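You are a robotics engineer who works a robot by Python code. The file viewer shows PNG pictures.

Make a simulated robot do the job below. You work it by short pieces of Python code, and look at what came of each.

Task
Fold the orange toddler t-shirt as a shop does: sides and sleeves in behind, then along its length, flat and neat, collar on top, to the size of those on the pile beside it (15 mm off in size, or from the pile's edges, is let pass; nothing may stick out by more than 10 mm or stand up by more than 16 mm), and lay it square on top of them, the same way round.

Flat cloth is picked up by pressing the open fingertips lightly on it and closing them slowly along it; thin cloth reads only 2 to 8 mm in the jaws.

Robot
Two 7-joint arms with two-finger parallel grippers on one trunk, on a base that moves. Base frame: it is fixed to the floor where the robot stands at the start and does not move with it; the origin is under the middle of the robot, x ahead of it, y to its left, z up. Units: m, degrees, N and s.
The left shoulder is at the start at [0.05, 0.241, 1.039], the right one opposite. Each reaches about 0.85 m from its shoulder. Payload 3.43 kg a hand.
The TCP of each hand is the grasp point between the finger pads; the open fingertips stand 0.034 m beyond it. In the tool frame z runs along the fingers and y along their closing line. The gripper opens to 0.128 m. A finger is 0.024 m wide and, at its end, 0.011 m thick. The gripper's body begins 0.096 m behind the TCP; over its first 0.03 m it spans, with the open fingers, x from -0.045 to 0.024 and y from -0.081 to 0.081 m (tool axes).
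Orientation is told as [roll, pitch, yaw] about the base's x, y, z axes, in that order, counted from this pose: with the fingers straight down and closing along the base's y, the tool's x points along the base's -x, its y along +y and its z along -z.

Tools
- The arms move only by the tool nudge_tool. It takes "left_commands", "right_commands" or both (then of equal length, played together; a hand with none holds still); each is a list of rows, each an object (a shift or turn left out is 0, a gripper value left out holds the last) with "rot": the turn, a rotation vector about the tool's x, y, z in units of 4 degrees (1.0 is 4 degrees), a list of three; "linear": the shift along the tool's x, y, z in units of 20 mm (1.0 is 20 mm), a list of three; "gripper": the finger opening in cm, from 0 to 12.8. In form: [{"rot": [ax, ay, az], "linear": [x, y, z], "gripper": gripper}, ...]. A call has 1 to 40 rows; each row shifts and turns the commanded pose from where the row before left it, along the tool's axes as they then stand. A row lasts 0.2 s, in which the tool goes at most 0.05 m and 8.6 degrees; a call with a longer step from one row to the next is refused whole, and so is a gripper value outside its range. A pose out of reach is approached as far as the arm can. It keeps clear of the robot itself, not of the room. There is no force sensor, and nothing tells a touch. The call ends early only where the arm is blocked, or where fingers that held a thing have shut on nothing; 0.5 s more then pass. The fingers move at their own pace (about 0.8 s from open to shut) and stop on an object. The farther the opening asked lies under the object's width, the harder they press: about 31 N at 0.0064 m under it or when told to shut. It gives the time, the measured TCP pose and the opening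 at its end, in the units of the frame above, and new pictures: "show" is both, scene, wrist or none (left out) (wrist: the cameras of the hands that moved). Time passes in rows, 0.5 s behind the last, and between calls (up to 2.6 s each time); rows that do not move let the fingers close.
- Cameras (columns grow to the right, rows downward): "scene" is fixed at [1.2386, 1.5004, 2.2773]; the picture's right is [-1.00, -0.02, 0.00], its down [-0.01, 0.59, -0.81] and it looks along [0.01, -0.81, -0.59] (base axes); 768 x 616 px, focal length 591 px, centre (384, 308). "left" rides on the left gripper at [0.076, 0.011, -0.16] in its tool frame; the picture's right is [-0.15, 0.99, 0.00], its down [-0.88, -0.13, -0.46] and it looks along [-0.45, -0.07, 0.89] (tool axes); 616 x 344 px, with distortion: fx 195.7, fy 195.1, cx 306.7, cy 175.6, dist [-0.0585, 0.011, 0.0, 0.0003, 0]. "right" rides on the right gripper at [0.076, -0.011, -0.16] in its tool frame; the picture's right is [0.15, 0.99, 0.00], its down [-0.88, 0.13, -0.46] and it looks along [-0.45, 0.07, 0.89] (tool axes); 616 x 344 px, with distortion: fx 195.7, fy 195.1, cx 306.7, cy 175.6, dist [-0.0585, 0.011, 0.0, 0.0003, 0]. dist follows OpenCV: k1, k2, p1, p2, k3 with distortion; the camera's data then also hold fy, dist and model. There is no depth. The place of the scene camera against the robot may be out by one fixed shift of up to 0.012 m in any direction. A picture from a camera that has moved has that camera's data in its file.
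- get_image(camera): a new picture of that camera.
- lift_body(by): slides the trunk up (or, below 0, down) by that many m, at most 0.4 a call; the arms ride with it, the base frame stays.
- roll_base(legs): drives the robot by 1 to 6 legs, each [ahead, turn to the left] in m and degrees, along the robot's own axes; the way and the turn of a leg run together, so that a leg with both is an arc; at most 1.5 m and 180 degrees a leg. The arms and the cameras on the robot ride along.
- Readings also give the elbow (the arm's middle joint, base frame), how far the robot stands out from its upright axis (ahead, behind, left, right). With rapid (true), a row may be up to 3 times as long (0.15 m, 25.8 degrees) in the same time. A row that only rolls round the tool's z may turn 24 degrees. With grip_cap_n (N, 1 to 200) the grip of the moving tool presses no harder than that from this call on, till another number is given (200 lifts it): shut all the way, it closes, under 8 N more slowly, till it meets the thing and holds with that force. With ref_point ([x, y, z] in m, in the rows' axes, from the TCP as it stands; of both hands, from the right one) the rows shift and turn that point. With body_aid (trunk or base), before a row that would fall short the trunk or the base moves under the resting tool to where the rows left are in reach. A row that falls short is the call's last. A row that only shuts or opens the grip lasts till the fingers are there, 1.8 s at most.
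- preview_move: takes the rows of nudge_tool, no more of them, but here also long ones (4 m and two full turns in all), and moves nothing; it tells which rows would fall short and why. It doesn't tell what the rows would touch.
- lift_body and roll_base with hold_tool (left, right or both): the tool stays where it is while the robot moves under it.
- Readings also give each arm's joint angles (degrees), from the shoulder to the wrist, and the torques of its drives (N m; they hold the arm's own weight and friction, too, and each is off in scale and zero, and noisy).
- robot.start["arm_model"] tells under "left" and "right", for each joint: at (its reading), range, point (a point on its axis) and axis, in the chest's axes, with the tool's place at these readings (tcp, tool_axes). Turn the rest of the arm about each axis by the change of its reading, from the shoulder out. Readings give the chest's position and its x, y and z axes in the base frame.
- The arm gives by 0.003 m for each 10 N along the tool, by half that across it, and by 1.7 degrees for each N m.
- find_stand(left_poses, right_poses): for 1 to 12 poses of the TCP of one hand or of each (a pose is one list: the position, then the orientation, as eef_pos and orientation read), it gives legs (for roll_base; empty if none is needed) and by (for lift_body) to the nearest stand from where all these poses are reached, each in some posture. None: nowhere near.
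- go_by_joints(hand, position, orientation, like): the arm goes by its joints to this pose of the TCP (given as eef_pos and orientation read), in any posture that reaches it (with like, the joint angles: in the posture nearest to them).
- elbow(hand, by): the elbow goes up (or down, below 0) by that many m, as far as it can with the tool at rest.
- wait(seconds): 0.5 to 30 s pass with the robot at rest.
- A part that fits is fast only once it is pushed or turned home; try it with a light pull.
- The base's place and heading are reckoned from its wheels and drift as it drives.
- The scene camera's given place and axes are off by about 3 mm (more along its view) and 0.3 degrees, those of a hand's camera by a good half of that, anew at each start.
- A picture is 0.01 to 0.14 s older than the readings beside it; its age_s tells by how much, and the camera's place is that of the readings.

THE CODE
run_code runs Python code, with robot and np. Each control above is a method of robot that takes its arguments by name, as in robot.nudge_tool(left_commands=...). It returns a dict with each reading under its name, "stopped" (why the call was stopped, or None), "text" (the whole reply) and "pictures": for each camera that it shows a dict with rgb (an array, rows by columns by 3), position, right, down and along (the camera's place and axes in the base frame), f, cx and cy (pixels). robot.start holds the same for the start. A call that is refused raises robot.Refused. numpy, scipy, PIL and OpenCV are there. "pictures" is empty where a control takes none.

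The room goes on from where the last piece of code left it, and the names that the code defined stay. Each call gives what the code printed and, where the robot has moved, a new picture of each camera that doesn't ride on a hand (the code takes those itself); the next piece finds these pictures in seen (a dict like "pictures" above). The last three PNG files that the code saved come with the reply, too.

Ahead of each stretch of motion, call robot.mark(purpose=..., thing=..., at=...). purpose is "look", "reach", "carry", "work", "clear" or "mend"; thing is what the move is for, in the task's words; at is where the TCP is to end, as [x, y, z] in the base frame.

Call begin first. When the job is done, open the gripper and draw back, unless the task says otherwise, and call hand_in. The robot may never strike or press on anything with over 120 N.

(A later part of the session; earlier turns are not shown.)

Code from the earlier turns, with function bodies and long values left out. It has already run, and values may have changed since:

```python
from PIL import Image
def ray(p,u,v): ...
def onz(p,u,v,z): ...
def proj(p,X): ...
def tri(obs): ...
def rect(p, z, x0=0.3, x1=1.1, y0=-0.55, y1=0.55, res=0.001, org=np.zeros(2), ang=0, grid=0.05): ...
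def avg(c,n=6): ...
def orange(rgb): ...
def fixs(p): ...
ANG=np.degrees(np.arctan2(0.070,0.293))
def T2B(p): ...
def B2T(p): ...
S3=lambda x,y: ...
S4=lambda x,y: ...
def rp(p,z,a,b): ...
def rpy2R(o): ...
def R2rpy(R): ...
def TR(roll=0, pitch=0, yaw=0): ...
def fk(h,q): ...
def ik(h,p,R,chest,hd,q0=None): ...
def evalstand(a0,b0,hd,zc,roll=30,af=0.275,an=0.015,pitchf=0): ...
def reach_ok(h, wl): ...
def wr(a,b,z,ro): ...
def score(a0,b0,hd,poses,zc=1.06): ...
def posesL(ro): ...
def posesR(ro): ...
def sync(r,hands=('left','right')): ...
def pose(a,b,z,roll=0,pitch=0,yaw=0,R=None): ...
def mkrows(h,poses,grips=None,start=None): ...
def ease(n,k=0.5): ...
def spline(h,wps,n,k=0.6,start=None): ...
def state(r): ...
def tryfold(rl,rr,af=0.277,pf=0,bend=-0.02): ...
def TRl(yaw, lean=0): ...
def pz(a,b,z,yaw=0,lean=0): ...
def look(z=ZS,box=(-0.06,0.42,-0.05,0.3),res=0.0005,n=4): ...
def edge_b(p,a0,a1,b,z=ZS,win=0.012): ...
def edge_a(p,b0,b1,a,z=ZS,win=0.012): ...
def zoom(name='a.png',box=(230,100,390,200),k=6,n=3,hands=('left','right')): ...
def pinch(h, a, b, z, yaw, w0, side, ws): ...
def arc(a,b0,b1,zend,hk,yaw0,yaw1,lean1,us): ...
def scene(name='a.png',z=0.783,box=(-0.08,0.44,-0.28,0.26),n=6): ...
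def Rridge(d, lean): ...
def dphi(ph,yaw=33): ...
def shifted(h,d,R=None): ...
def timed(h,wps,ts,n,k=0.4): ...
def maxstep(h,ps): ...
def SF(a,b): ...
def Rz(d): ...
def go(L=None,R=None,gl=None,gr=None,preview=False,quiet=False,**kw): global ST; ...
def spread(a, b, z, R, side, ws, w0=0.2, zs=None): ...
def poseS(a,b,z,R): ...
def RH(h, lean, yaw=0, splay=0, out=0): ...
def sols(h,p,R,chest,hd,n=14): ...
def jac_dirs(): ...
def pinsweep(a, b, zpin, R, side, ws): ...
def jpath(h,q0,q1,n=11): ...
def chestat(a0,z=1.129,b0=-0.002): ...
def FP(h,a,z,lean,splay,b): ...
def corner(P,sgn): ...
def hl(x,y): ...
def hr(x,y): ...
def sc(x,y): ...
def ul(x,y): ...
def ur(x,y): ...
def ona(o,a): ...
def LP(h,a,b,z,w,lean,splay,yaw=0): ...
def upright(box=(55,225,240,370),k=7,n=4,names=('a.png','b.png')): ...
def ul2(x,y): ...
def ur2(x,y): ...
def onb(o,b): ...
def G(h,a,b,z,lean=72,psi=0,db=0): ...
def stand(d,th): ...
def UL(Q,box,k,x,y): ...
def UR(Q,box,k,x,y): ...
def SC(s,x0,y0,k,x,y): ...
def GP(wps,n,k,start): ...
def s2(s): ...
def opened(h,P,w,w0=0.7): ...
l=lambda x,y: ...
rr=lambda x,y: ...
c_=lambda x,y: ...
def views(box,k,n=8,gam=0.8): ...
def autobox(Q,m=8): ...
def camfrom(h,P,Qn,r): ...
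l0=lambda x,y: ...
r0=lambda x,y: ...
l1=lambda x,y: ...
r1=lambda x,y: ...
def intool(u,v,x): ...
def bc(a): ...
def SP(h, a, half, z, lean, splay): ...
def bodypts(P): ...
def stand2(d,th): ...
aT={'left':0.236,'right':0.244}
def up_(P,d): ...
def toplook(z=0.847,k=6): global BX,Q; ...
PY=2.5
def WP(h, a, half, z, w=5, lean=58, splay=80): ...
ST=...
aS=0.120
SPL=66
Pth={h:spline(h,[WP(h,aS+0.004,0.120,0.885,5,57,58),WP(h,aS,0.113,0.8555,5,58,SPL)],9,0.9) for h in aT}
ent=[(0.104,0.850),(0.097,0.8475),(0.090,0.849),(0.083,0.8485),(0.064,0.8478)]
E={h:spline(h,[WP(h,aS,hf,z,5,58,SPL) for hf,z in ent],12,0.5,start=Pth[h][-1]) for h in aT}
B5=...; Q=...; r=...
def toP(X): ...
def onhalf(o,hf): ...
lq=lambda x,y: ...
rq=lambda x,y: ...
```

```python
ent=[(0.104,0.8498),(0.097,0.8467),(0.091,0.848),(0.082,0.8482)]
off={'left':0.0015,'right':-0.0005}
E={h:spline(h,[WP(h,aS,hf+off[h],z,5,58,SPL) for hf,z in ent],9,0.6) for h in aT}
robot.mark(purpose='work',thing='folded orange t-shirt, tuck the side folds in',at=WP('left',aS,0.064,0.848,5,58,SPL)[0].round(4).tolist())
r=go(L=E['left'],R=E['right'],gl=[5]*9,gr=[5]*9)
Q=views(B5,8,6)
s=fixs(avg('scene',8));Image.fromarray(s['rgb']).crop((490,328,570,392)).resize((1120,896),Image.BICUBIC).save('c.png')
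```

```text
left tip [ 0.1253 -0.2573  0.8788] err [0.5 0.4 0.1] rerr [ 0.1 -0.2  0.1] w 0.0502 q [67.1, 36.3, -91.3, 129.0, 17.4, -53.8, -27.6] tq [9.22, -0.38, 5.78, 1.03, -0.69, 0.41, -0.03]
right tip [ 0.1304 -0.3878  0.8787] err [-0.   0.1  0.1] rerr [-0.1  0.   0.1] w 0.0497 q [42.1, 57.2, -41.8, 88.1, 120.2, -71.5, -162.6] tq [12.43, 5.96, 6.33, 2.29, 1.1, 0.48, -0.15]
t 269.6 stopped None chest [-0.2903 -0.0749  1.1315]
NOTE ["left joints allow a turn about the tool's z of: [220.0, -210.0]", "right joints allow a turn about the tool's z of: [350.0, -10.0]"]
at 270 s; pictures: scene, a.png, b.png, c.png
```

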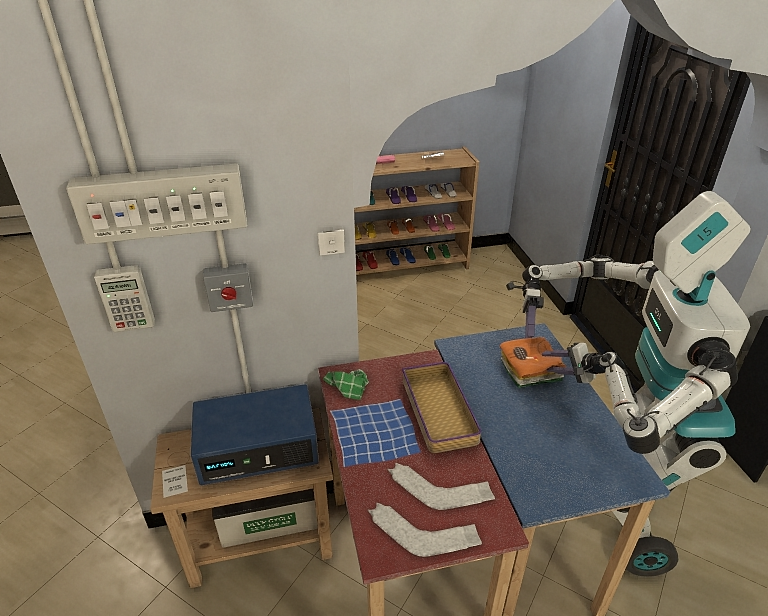

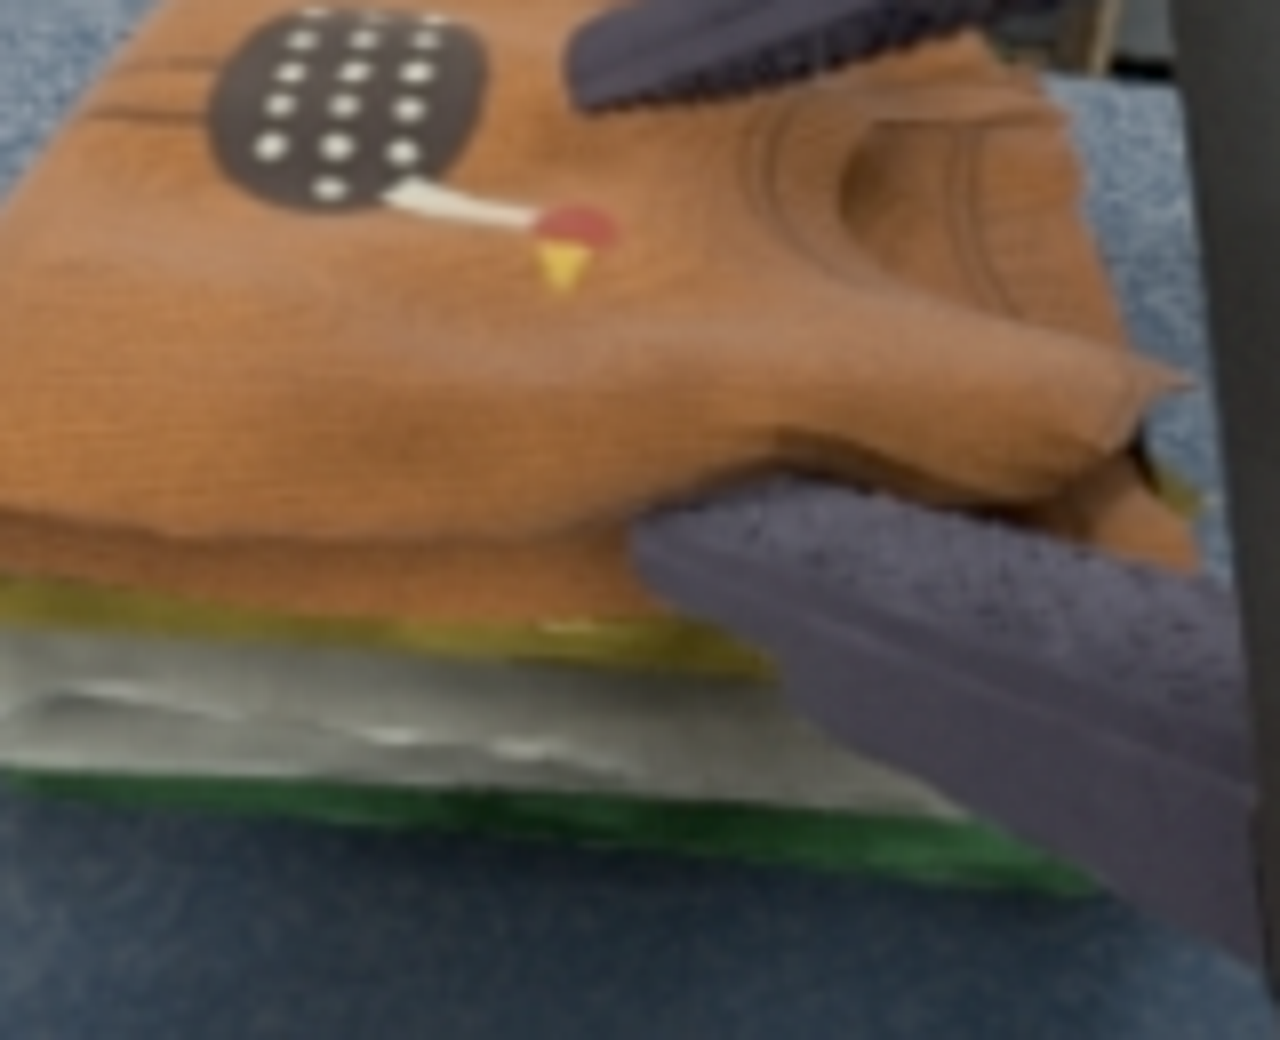

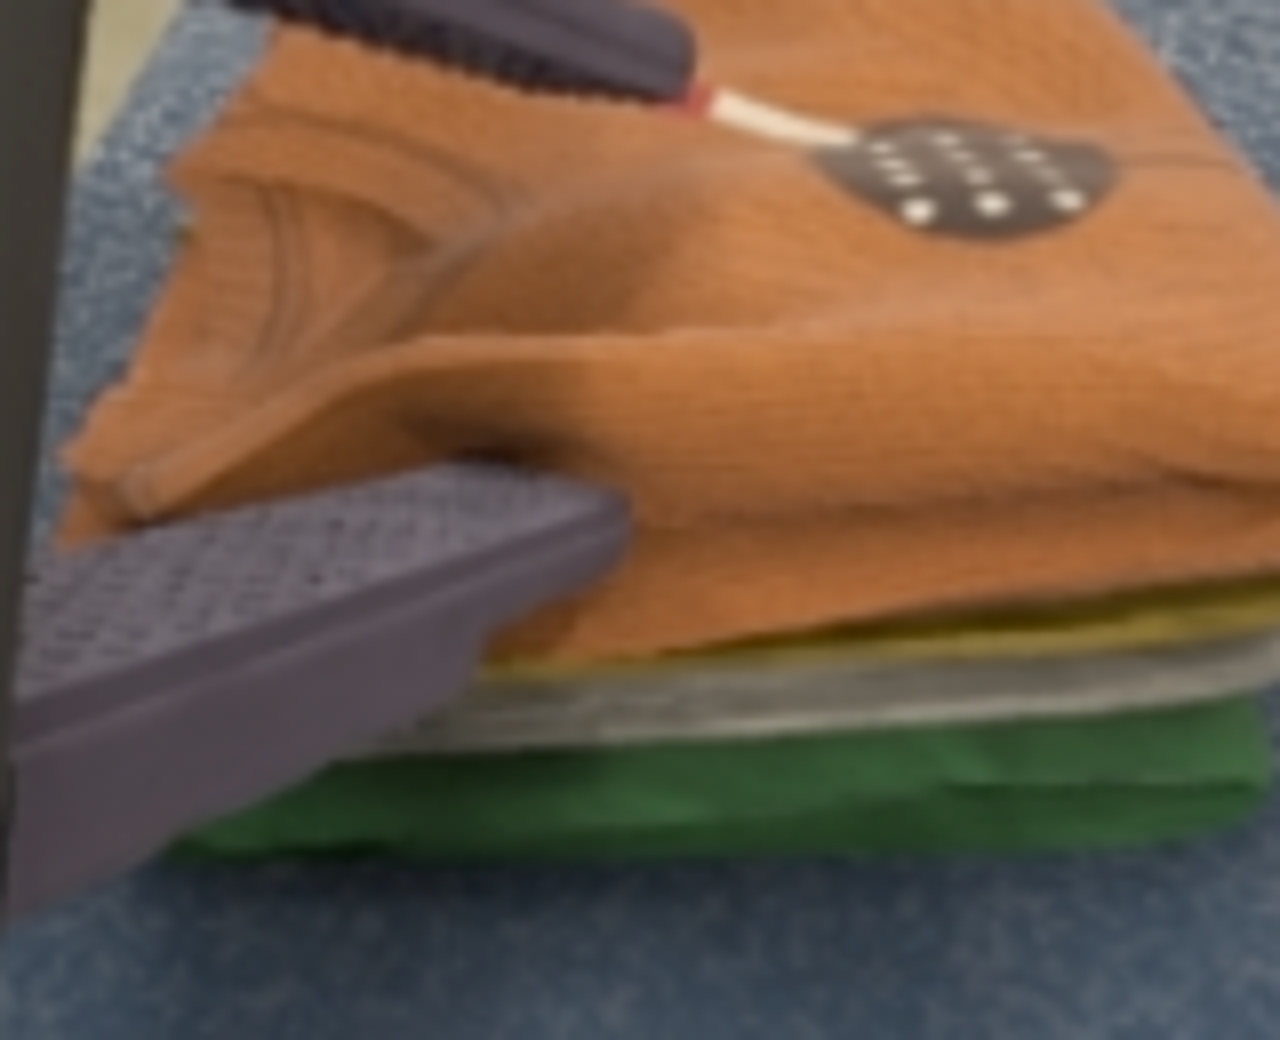

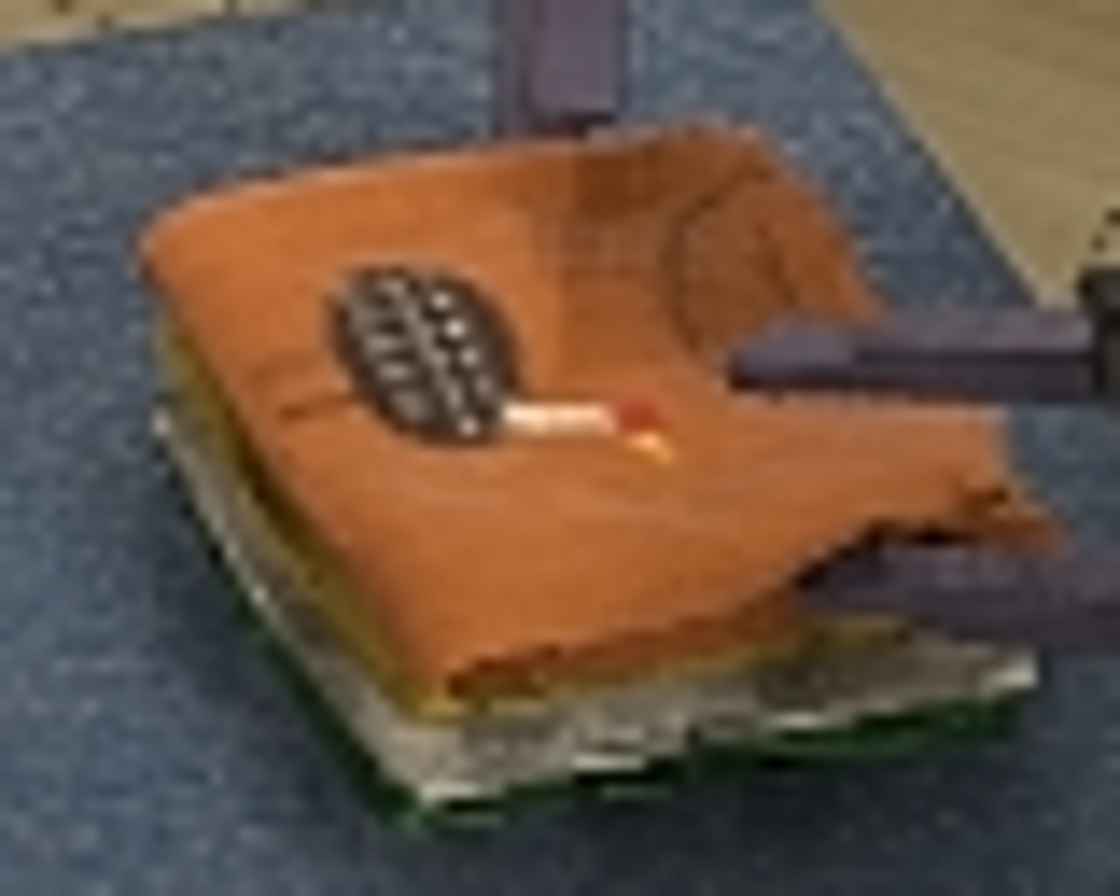

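```python
import inspect
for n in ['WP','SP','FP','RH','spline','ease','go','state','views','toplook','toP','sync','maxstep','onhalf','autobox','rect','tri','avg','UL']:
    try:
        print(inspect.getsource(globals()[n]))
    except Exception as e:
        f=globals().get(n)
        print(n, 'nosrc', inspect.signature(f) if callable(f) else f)
print(B5, off)
state()
```

```text
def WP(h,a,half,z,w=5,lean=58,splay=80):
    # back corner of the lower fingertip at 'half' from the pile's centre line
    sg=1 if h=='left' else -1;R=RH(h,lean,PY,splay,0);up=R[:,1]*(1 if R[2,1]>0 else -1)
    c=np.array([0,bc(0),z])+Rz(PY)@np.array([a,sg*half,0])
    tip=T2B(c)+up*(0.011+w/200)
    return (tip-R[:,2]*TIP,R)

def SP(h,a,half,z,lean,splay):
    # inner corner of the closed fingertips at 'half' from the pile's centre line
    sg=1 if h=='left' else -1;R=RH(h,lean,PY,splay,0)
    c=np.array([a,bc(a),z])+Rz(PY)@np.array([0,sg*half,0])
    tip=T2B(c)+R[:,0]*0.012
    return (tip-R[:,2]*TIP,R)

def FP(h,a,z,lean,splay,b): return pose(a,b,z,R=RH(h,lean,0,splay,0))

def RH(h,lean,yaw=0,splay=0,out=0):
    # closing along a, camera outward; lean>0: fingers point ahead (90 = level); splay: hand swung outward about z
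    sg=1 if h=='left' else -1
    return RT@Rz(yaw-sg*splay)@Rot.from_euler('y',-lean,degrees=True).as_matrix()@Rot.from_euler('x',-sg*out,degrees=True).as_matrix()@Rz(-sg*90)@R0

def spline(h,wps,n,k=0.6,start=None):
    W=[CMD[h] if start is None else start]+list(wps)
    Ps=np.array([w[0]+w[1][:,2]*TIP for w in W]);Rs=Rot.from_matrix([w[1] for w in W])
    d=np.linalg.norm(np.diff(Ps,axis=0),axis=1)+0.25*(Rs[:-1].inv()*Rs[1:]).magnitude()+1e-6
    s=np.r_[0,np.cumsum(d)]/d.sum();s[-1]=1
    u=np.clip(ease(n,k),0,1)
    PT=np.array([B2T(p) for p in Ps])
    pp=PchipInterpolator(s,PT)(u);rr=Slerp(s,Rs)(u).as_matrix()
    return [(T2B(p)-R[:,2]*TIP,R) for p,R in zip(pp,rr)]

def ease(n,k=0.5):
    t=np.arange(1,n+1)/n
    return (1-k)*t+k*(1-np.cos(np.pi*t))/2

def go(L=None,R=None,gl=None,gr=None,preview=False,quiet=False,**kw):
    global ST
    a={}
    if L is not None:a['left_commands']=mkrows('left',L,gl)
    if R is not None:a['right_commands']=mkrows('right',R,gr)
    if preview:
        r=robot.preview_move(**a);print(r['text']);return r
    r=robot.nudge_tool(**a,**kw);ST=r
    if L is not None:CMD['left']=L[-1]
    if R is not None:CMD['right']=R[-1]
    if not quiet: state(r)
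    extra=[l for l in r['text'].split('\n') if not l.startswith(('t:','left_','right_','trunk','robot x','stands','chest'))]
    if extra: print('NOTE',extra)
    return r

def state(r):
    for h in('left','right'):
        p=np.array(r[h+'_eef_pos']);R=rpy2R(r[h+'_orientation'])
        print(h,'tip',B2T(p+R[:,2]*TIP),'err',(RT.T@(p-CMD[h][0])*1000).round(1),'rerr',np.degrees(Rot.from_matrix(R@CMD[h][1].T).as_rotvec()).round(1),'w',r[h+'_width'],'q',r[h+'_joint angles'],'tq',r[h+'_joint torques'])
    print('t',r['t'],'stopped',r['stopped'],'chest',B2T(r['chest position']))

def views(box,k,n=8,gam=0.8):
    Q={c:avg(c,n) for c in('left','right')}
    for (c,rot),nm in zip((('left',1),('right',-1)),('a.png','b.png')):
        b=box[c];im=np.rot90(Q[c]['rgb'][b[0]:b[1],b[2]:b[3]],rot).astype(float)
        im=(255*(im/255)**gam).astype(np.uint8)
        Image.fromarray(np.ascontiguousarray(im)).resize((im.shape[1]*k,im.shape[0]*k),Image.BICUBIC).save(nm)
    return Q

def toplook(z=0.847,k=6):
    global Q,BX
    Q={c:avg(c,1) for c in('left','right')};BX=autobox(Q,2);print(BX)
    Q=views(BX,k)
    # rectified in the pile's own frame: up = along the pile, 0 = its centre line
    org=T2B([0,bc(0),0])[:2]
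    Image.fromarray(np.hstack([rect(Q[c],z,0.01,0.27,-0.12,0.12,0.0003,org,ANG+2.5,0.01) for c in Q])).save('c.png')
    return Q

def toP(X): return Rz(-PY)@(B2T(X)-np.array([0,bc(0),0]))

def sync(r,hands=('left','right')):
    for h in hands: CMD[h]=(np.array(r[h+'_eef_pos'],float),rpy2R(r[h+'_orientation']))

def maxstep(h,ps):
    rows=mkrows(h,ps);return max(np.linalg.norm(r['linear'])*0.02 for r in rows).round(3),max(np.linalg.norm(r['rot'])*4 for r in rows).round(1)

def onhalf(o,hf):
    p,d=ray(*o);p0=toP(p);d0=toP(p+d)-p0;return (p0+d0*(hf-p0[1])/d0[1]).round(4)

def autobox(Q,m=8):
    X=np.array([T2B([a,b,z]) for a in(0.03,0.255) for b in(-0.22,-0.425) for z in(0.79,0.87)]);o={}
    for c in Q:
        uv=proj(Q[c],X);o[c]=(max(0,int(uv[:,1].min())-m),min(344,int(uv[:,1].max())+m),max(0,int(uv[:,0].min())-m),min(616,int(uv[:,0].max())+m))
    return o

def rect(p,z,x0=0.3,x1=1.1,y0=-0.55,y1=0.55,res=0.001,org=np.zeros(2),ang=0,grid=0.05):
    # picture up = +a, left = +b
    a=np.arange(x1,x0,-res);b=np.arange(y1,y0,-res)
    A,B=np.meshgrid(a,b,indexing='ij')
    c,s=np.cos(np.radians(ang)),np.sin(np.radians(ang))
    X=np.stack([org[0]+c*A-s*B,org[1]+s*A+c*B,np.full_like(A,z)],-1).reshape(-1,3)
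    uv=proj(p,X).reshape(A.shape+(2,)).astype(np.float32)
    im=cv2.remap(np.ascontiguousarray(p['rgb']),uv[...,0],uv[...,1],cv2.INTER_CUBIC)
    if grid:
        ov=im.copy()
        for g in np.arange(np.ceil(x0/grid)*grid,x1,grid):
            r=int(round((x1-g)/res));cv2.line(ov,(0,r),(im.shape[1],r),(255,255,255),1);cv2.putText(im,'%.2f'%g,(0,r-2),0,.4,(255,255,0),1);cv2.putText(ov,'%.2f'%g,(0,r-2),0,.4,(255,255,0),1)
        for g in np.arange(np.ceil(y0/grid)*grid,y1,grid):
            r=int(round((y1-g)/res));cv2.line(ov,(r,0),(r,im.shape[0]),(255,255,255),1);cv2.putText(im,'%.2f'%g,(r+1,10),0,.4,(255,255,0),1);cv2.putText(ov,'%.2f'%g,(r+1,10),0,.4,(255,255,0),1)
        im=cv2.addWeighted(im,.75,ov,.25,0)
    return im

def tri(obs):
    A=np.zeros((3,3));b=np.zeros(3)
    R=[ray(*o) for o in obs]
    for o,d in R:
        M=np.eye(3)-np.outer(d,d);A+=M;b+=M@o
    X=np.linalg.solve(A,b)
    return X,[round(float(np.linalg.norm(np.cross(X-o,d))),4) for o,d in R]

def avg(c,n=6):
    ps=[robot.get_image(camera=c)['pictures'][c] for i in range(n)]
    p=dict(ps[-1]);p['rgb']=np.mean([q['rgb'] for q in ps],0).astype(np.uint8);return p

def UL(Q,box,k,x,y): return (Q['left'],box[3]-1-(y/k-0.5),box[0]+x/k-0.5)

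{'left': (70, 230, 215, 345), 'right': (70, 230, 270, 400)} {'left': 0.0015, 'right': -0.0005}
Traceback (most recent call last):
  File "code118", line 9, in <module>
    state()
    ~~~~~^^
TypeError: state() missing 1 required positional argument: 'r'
at 270 s; pictures: none, as the robot has not moved
```

```python
state(ST)
Q=views(B5,6)
s=avg('scene',6)
Image.fromarray(s['rgb'][300:420,450:610]).resize((960,720),Image.BICUBIC).save('c.png')
```

```text
left tip [ 0.1253 -0.2573  0.8788] err [0.5 0.4 0.1] rerr [ 0.1 -0.2  0.1] w 0.0502 q [67.1, 36.3, -91.3, 129.0, 17.4, -53.8, -27.6] tq [9.22, -0.38, 5.78, 1.03, -0.69, 0.41, -0.03]
right tip [ 0.1304 -0.3878  0.8787] err [-0.   0.1  0.1] rerr [-0.1  0.   0.1] w 0.0497 q [42.1, 57.2, -41.8, 88.1, 120.2, -71.5, -162.6] tq [12.43, 5.96, 6.33, 2.29, 1.1, 0.48, -0.15]
t 269.6 stopped None chest [-0.2903 -0.0749  1.1315]
at 270 s; pictures: a.png, b.png, c.png
```

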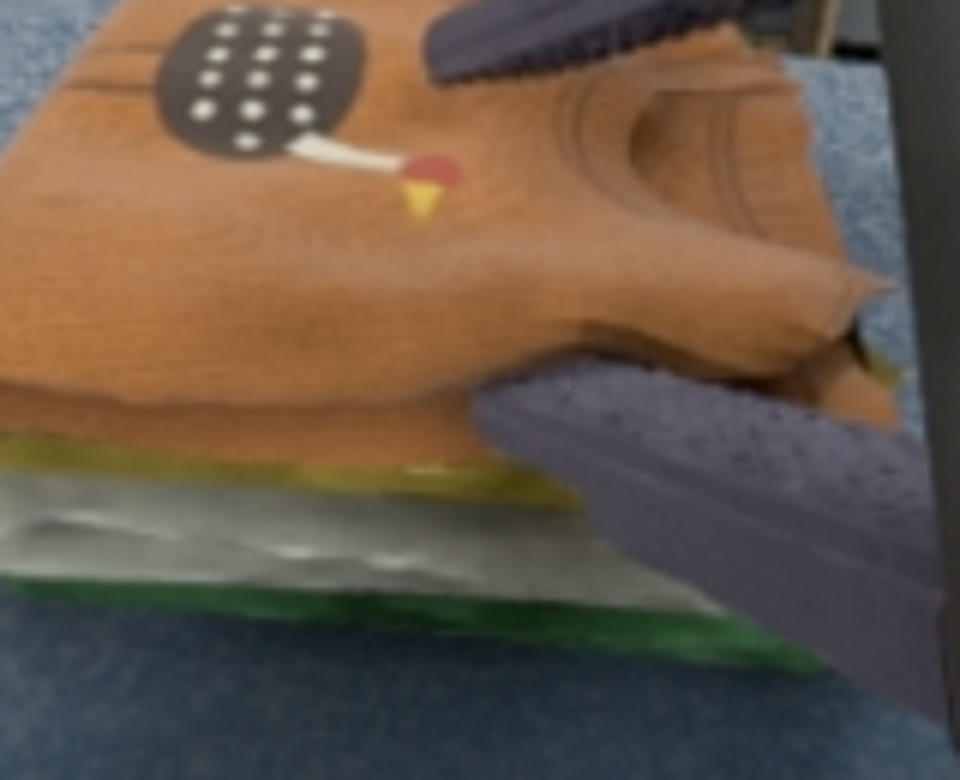

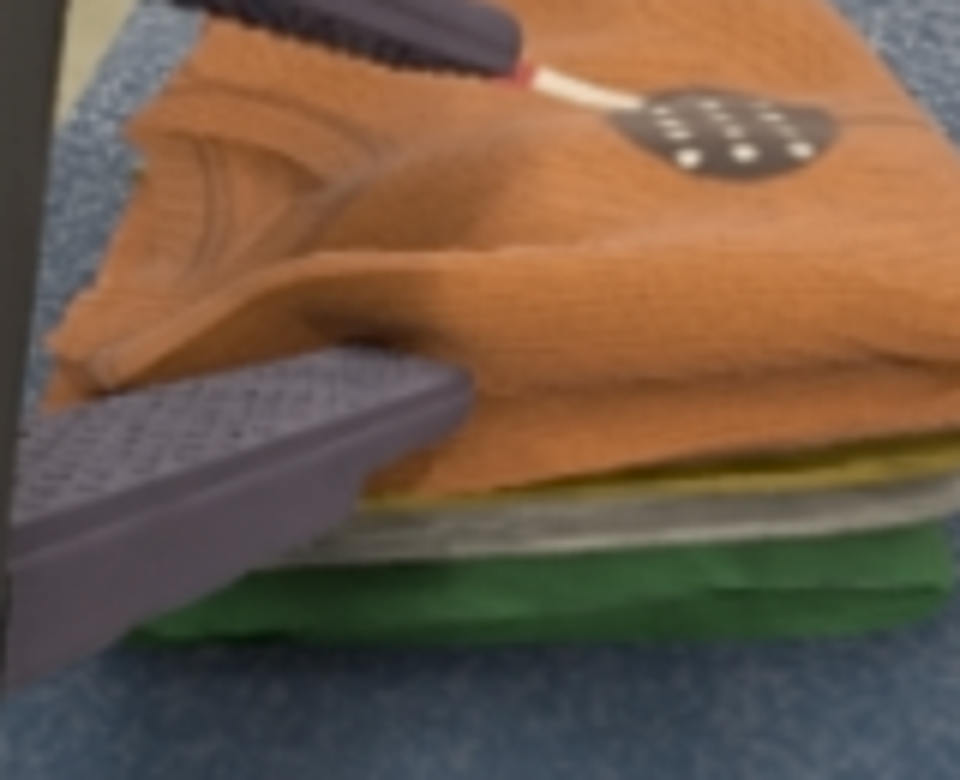

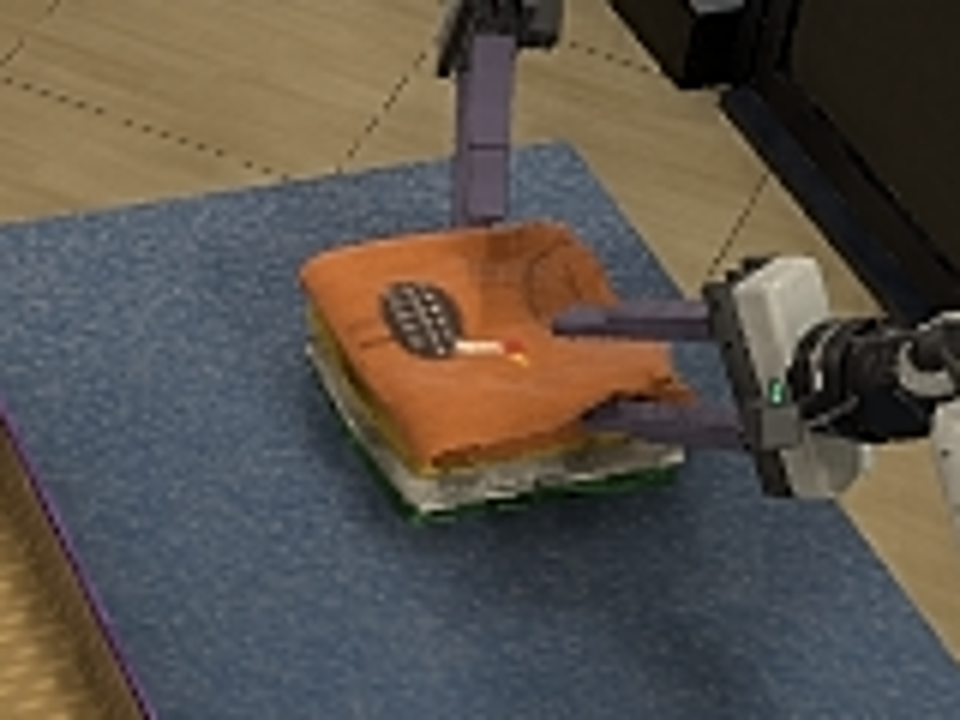

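```python
aS=0.120
P={}
for h in aT:
    W=[WP(h,aS,0.0805+off[h],0.8468,5,58,66),WP(h,aS,0.077+off[h],0.8466,5,58,66)]
    P[h]=spline(h,W,4,0.4)
robot.mark(purpose='work',thing='orange toddler t-shirt: tuck the lower side edges in',at=P['right'][-1][0].round(3).tolist())
r=go(L=P['left'],R=P['right'])
Q=views(B5,6)
s=avg('scene',6)
Image.fromarray(s['rgb'][300:420,450:610]).resize((960,720),Image.BICUBIC).save('c.png')
```

```text
left tip [ 0.1251 -0.2621  0.8774] err [0.  0.7 0.3] rerr [ 0.2 -0.2  0.1] w 0.0502 q [66.9, 35.3, -91.3, 128.2, 17.2, -54.0, -27.6] tq [9.05, -0.34, 5.7, 1.04, -0.66, 0.37, -0.01]
right tip [ 0.1296 -0.3825  0.8772] err [-0.6  0.4  0.2] rerr [-0.1  0.   0.1] w 0.0494 q [41.7, 57.1, -41.8, 89.1, 119.8, -70.8, -162.1] tq [11.58, 6.33, 6.14, 2.27, 1.05, 0.49, -0.14]
t 271.0 stopped None chest [-0.2903 -0.0748  1.1315]
NOTE ["left joints allow a turn about the tool's z of: [220.0, -210.0]", "right joints allow a turn about the tool's z of: [350.0, -10.0]"]
at 271 s; pictures: scene, a.png, b.png, c.png
```

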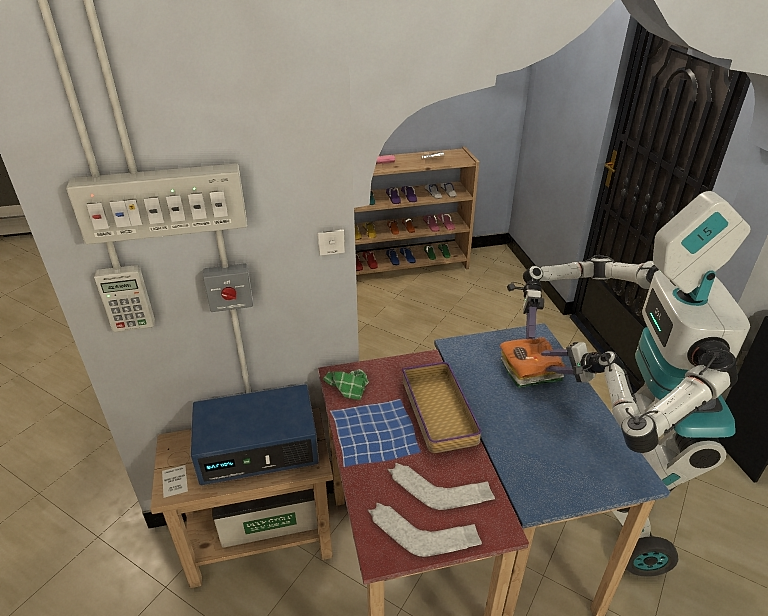

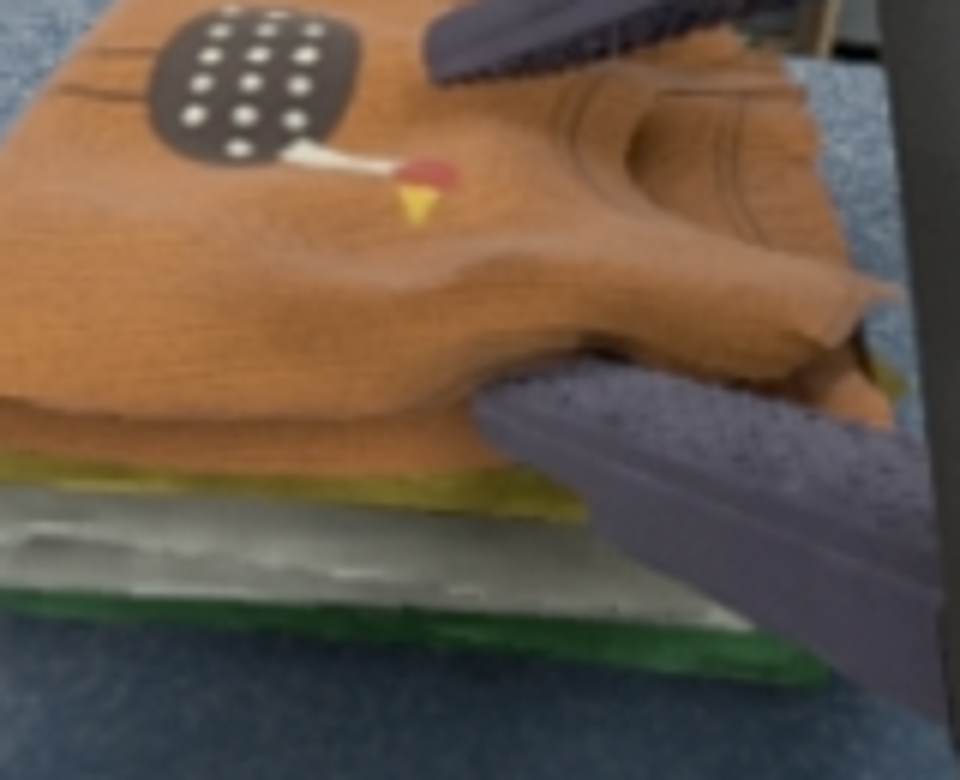

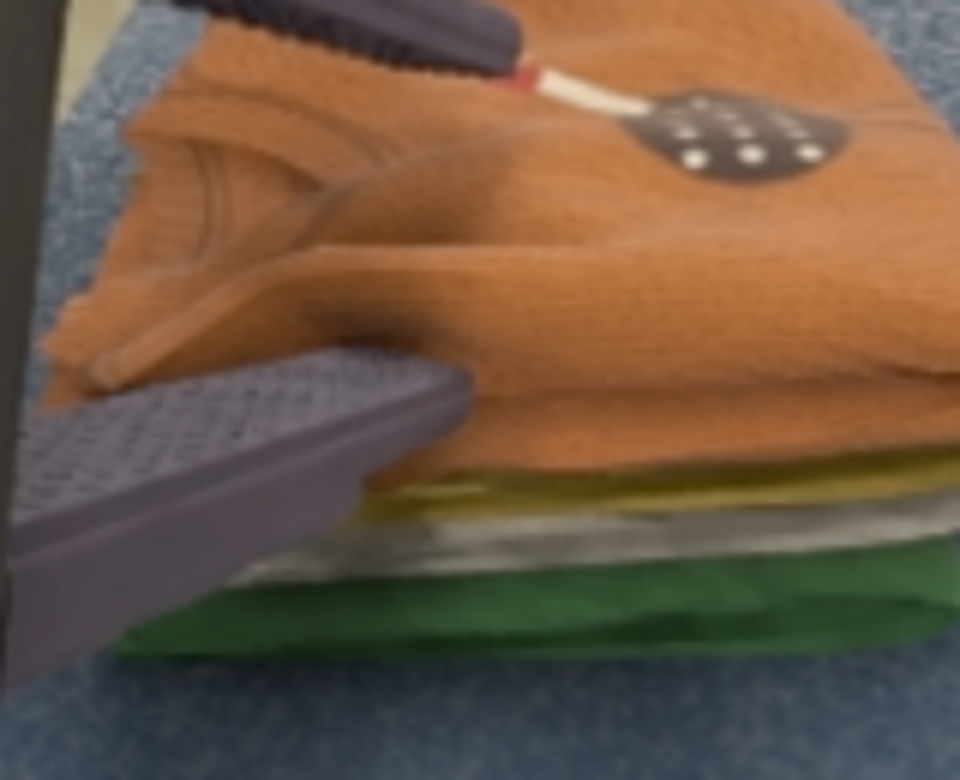

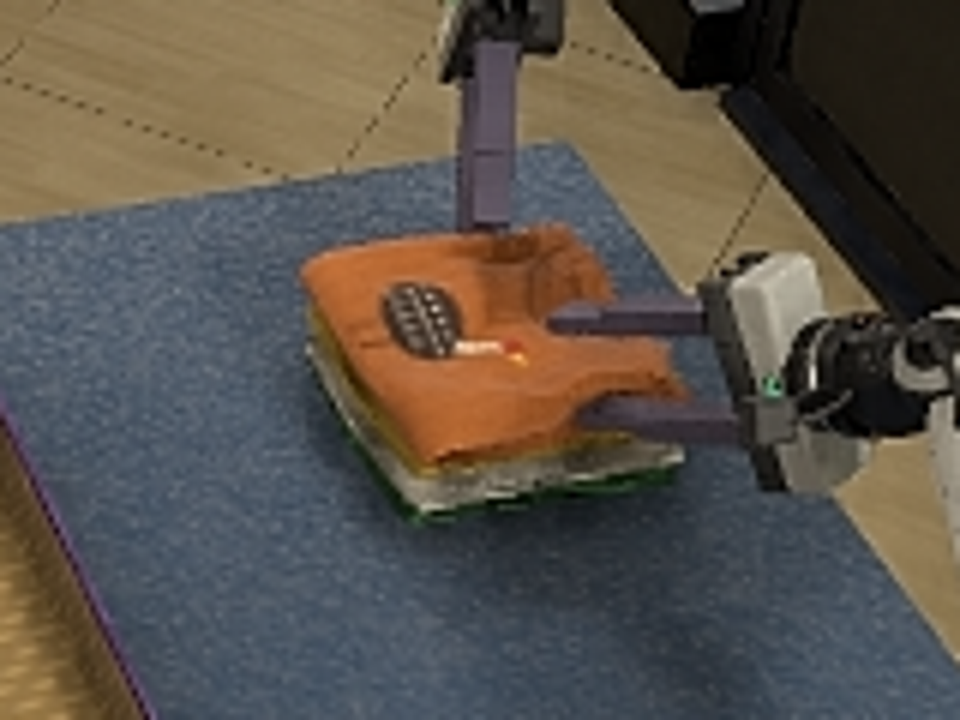

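```python
def onz(o,z):
    p,d=ray(*o);X=p+d*(z-p[2])/d[2];return toP(X).round(4)
for nm,U,pts in (('L',UL,[(20,455),(200,472),(380,474),(480,468)]),('R',UR,[(400,487),(500,480),(650,472),(800,460),(940,447)])):
    h='left' if nm=='L' else 'right'
    print(nm,toP(Q[h]['position']).round(3))
    for x,y in pts:
        o=U(Q,B5[h],6,x,y);print('  nose',[onz(o,z)[:2] for z in (0.840,0.8445,0.848)])
for nm,U,pts in (('L',UL,[(20,480),(200,495),(380,503),(560,521)]),('R',UR,[(400,523),(500,518),(650,511),(800,503),(940,494)])):
    h='left' if nm=='L' else 'right'
    for x,y in pts:
        o=U(Q,B5[h],6,x,y);print(nm,'  yellow',[onz(o,z)[:2] for z in (0.820,0.826,0.832)])
```

```text
L [0.132 0.236 0.99 ]
  nose [array([0.2107, 0.0864]), array([0.2084, 0.0909]), array([0.2065, 0.0944])]
  nose [array([0.1801, 0.0878]), array([0.1786, 0.0923]), array([0.1775, 0.0957])]
  nose [array([0.1497, 0.0858]), array([0.1491, 0.0903]), array([0.1487, 0.0938])]
  nose [array([0.1324, 0.0829]), array([0.1323, 0.0875]), array([0.1323, 0.0911])]
R [ 0.133 -0.234  0.989]
  nose [array([ 0.1183, -0.0859]), array([ 0.1187, -0.0904]), array([ 0.1191, -0.0939])]
  nose [array([ 0.1357, -0.0855]), array([ 0.1356, -0.09  ]), array([ 0.1356, -0.0935])]
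  nose [array([ 0.1614, -0.0856]), array([ 0.1605, -0.0901]), array([ 0.1598, -0.0936])]
  nose [array([ 0.1867, -0.0849]), array([ 0.1851, -0.0894]), array([ 0.1839, -0.0929])]
  nose [array([ 0.2104, -0.0839]), array([ 0.208 , -0.0884]), array([ 0.2062, -0.092 ])]
L   yellow [array([0.2189, 0.073 ]), array([0.2158, 0.0788]), array([0.2127, 0.0845])]
L   yellow [array([0.185 , 0.0741]), array([0.1832, 0.0798]), array([0.1813, 0.0855])]
L   yellow [array([0.1511, 0.0735]), array([0.1504, 0.0793]), array([0.1497, 0.085 ])]
L   yellow [array([0.1162, 0.0758]), array([0.1168, 0.0814]), array([0.1173, 0.0871])]
R   yellow [array([ 0.1163, -0.0755]), array([ 0.1169, -0.0812]), array([ 0.1175, -0.0868])]
R   yellow [array([ 0.1354, -0.0755]), array([ 0.1353, -0.0812]), array([ 0.1353, -0.0868])]
R   yellow [array([ 0.1635, -0.0758]), array([ 0.1624, -0.0814]), array([ 0.1613, -0.087 ])]
R   yellow [array([ 0.191 , -0.0759]), array([ 0.1889, -0.0815]), array([ 0.1869, -0.0871])]
R   yellow [array([ 0.2164, -0.0758]), array([ 0.2134, -0.0814]), array([ 0.2105, -0.087 ])]
at 271 s; pictures: none, as the robot has not moved
```

```python
P={}
for h in aT:
    W=[WP(h,aS,0.0715+off[h],0.8464,5,58,66)]
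    P[h]=spline(h,W,3,0.4)
robot.mark(purpose='work',thing='orange toddler t-shirt: tuck the lower side edges in',at=P['right'][-1][0].round(3).tolist())
r=go(L=P['left'],R=P['right'])
Q=views(B5,6)
s=avg('scene',6)
Image.fromarray(s['rgb'][300:420,450:610]).resize((960,720),Image.BICUBIC).save('c.png')
```

```text
left tip [ 0.1257 -0.2676  0.8769] err [ 0.3  0.7 -0. ] rerr [ 0.2 -0.2  0.1] w 0.0502 q [66.9, 34.3, -91.2, 127.3, 17.3, -54.2, -27.6] tq [8.7, -0.47, 5.56, 1.02, -0.64, 0.38, 0.01]
right tip [ 0.1297 -0.3778  0.8765] err [-0.3 -0.5 -0.3] rerr [-0.1  0.   0.1] w 0.0494 q [41.5, 57.0, -41.9, 89.9, 119.4, -70.1, -161.5] tq [12.14, 5.28, 6.13, 2.32, 0.97, 0.46, -0.09]
t 272.1 stopped None chest [-0.2903 -0.0748  1.1315]
NOTE ["left joints allow a turn about the tool's z of: [220.0, -200.0]", "right joints allow a turn about the tool's z of: [350.0, -10.0]"]
at 274 s; pictures: scene, a.png, b.png, c.png
```

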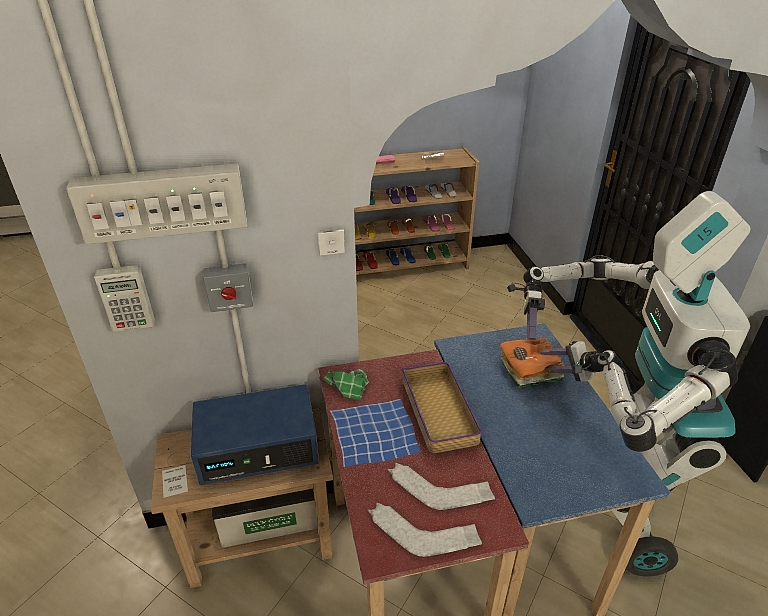

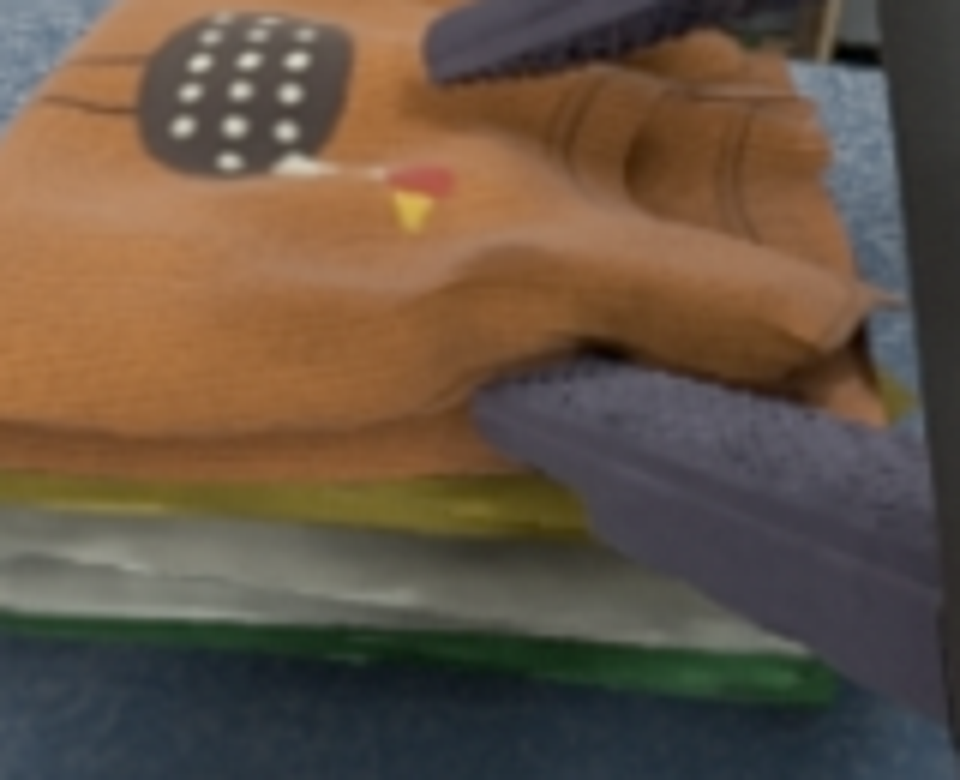

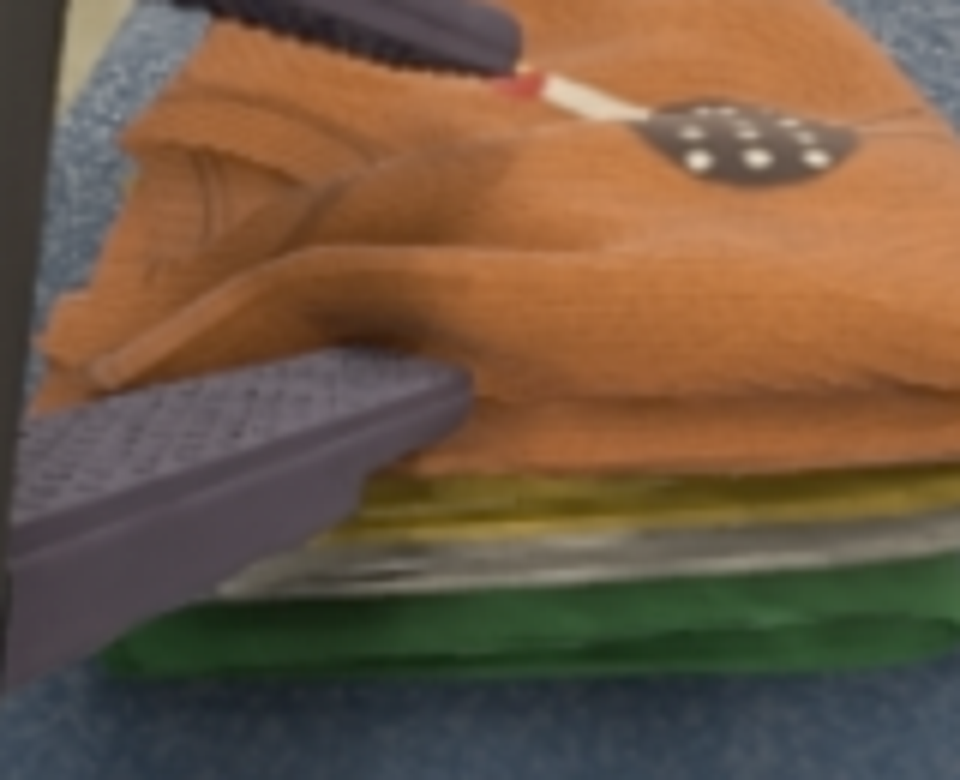

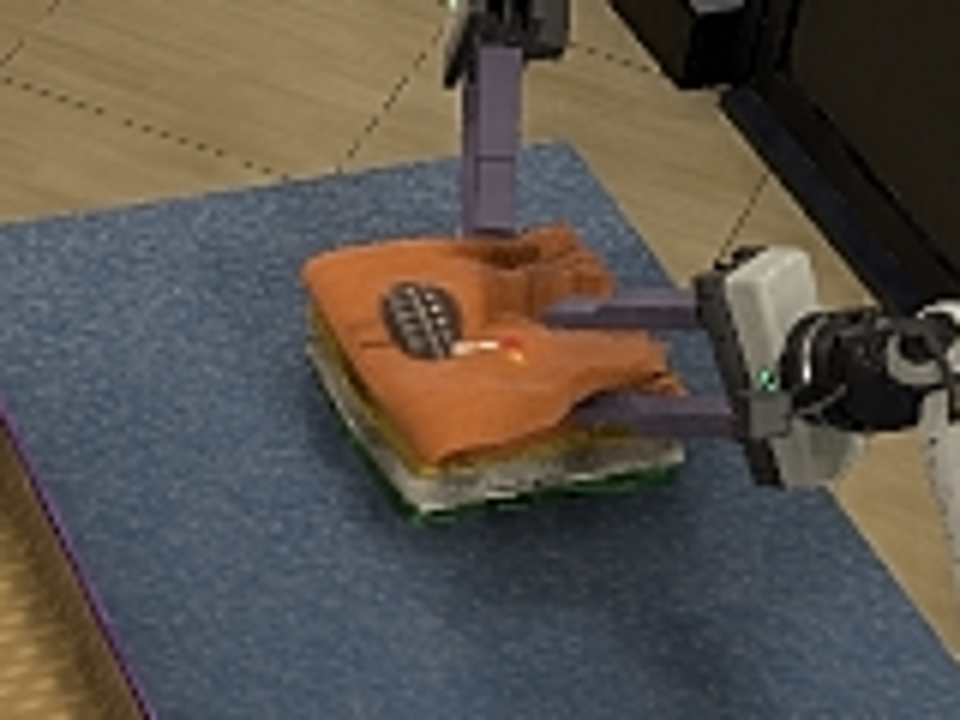

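```python
P={}
for h in aT:
    W=[WP(h,aS,0.0735+off[h],0.8505,5,58,66),WP(h,aS-0.002,0.090+off[h],0.8535,5,58,66),WP(h,aS-0.004,0.118,0.862,5,58,66)]
    P[h]=spline(h,W,8,0.6)
    print(maxstep(h,P[h]))
r=go(L=P['left'],R=P['right'],preview=True)
if 'every row' in r['text']:
    robot.mark(purpose='clear',thing='orange toddler t-shirt',at=P['right'][-1][0].round(3).tolist())
    r=go(L=P['left'],R=P['right'])
    Q=views(B5,6)
    s=avg('scene',6)
    Image.fromarray(s['rgb'][300:420,450:610]).resize((960,720),Image.BICUBIC).save('c.png')
```

```text
(np.float64(0.008), np.float64(0.0))
(np.float64(0.009), np.float64(0.0))
every row is in reach
left tip [ 0.1194 -0.2233  0.8925] err [ 0.   0.2 -0. ] rerr [ 0.1 -0.2  0.1] w 0.0502 q [68.7, 43.4, -91.8, 135.4, 18.5, -53.0, -27.6] tq [8.79, -0.36, 5.48, 0.71, -0.68, 0.33, -0.01]
right tip [ 0.1275 -0.4247  0.8919] err [-0.5 -0.3 -0.5] rerr [-0.1  0.   0.1] w 0.0497 q [43.5, 58.0, -39.4, 82.6, 121.9, -77.5, -165.7] tq [12.47, 7.14, 6.64, 1.77, 1.17, 0.32, -0.2]
t 276.3 stopped None chest [-0.2903 -0.0749  1.1327]
NOTE ["left joints allow a turn about the tool's z of: [210.0, -240.0]", "right joints allow a turn about the tool's z of: [350.0, -10.0]"]
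at 276 s; pictures: scene, a.png, b.png, c.png
```

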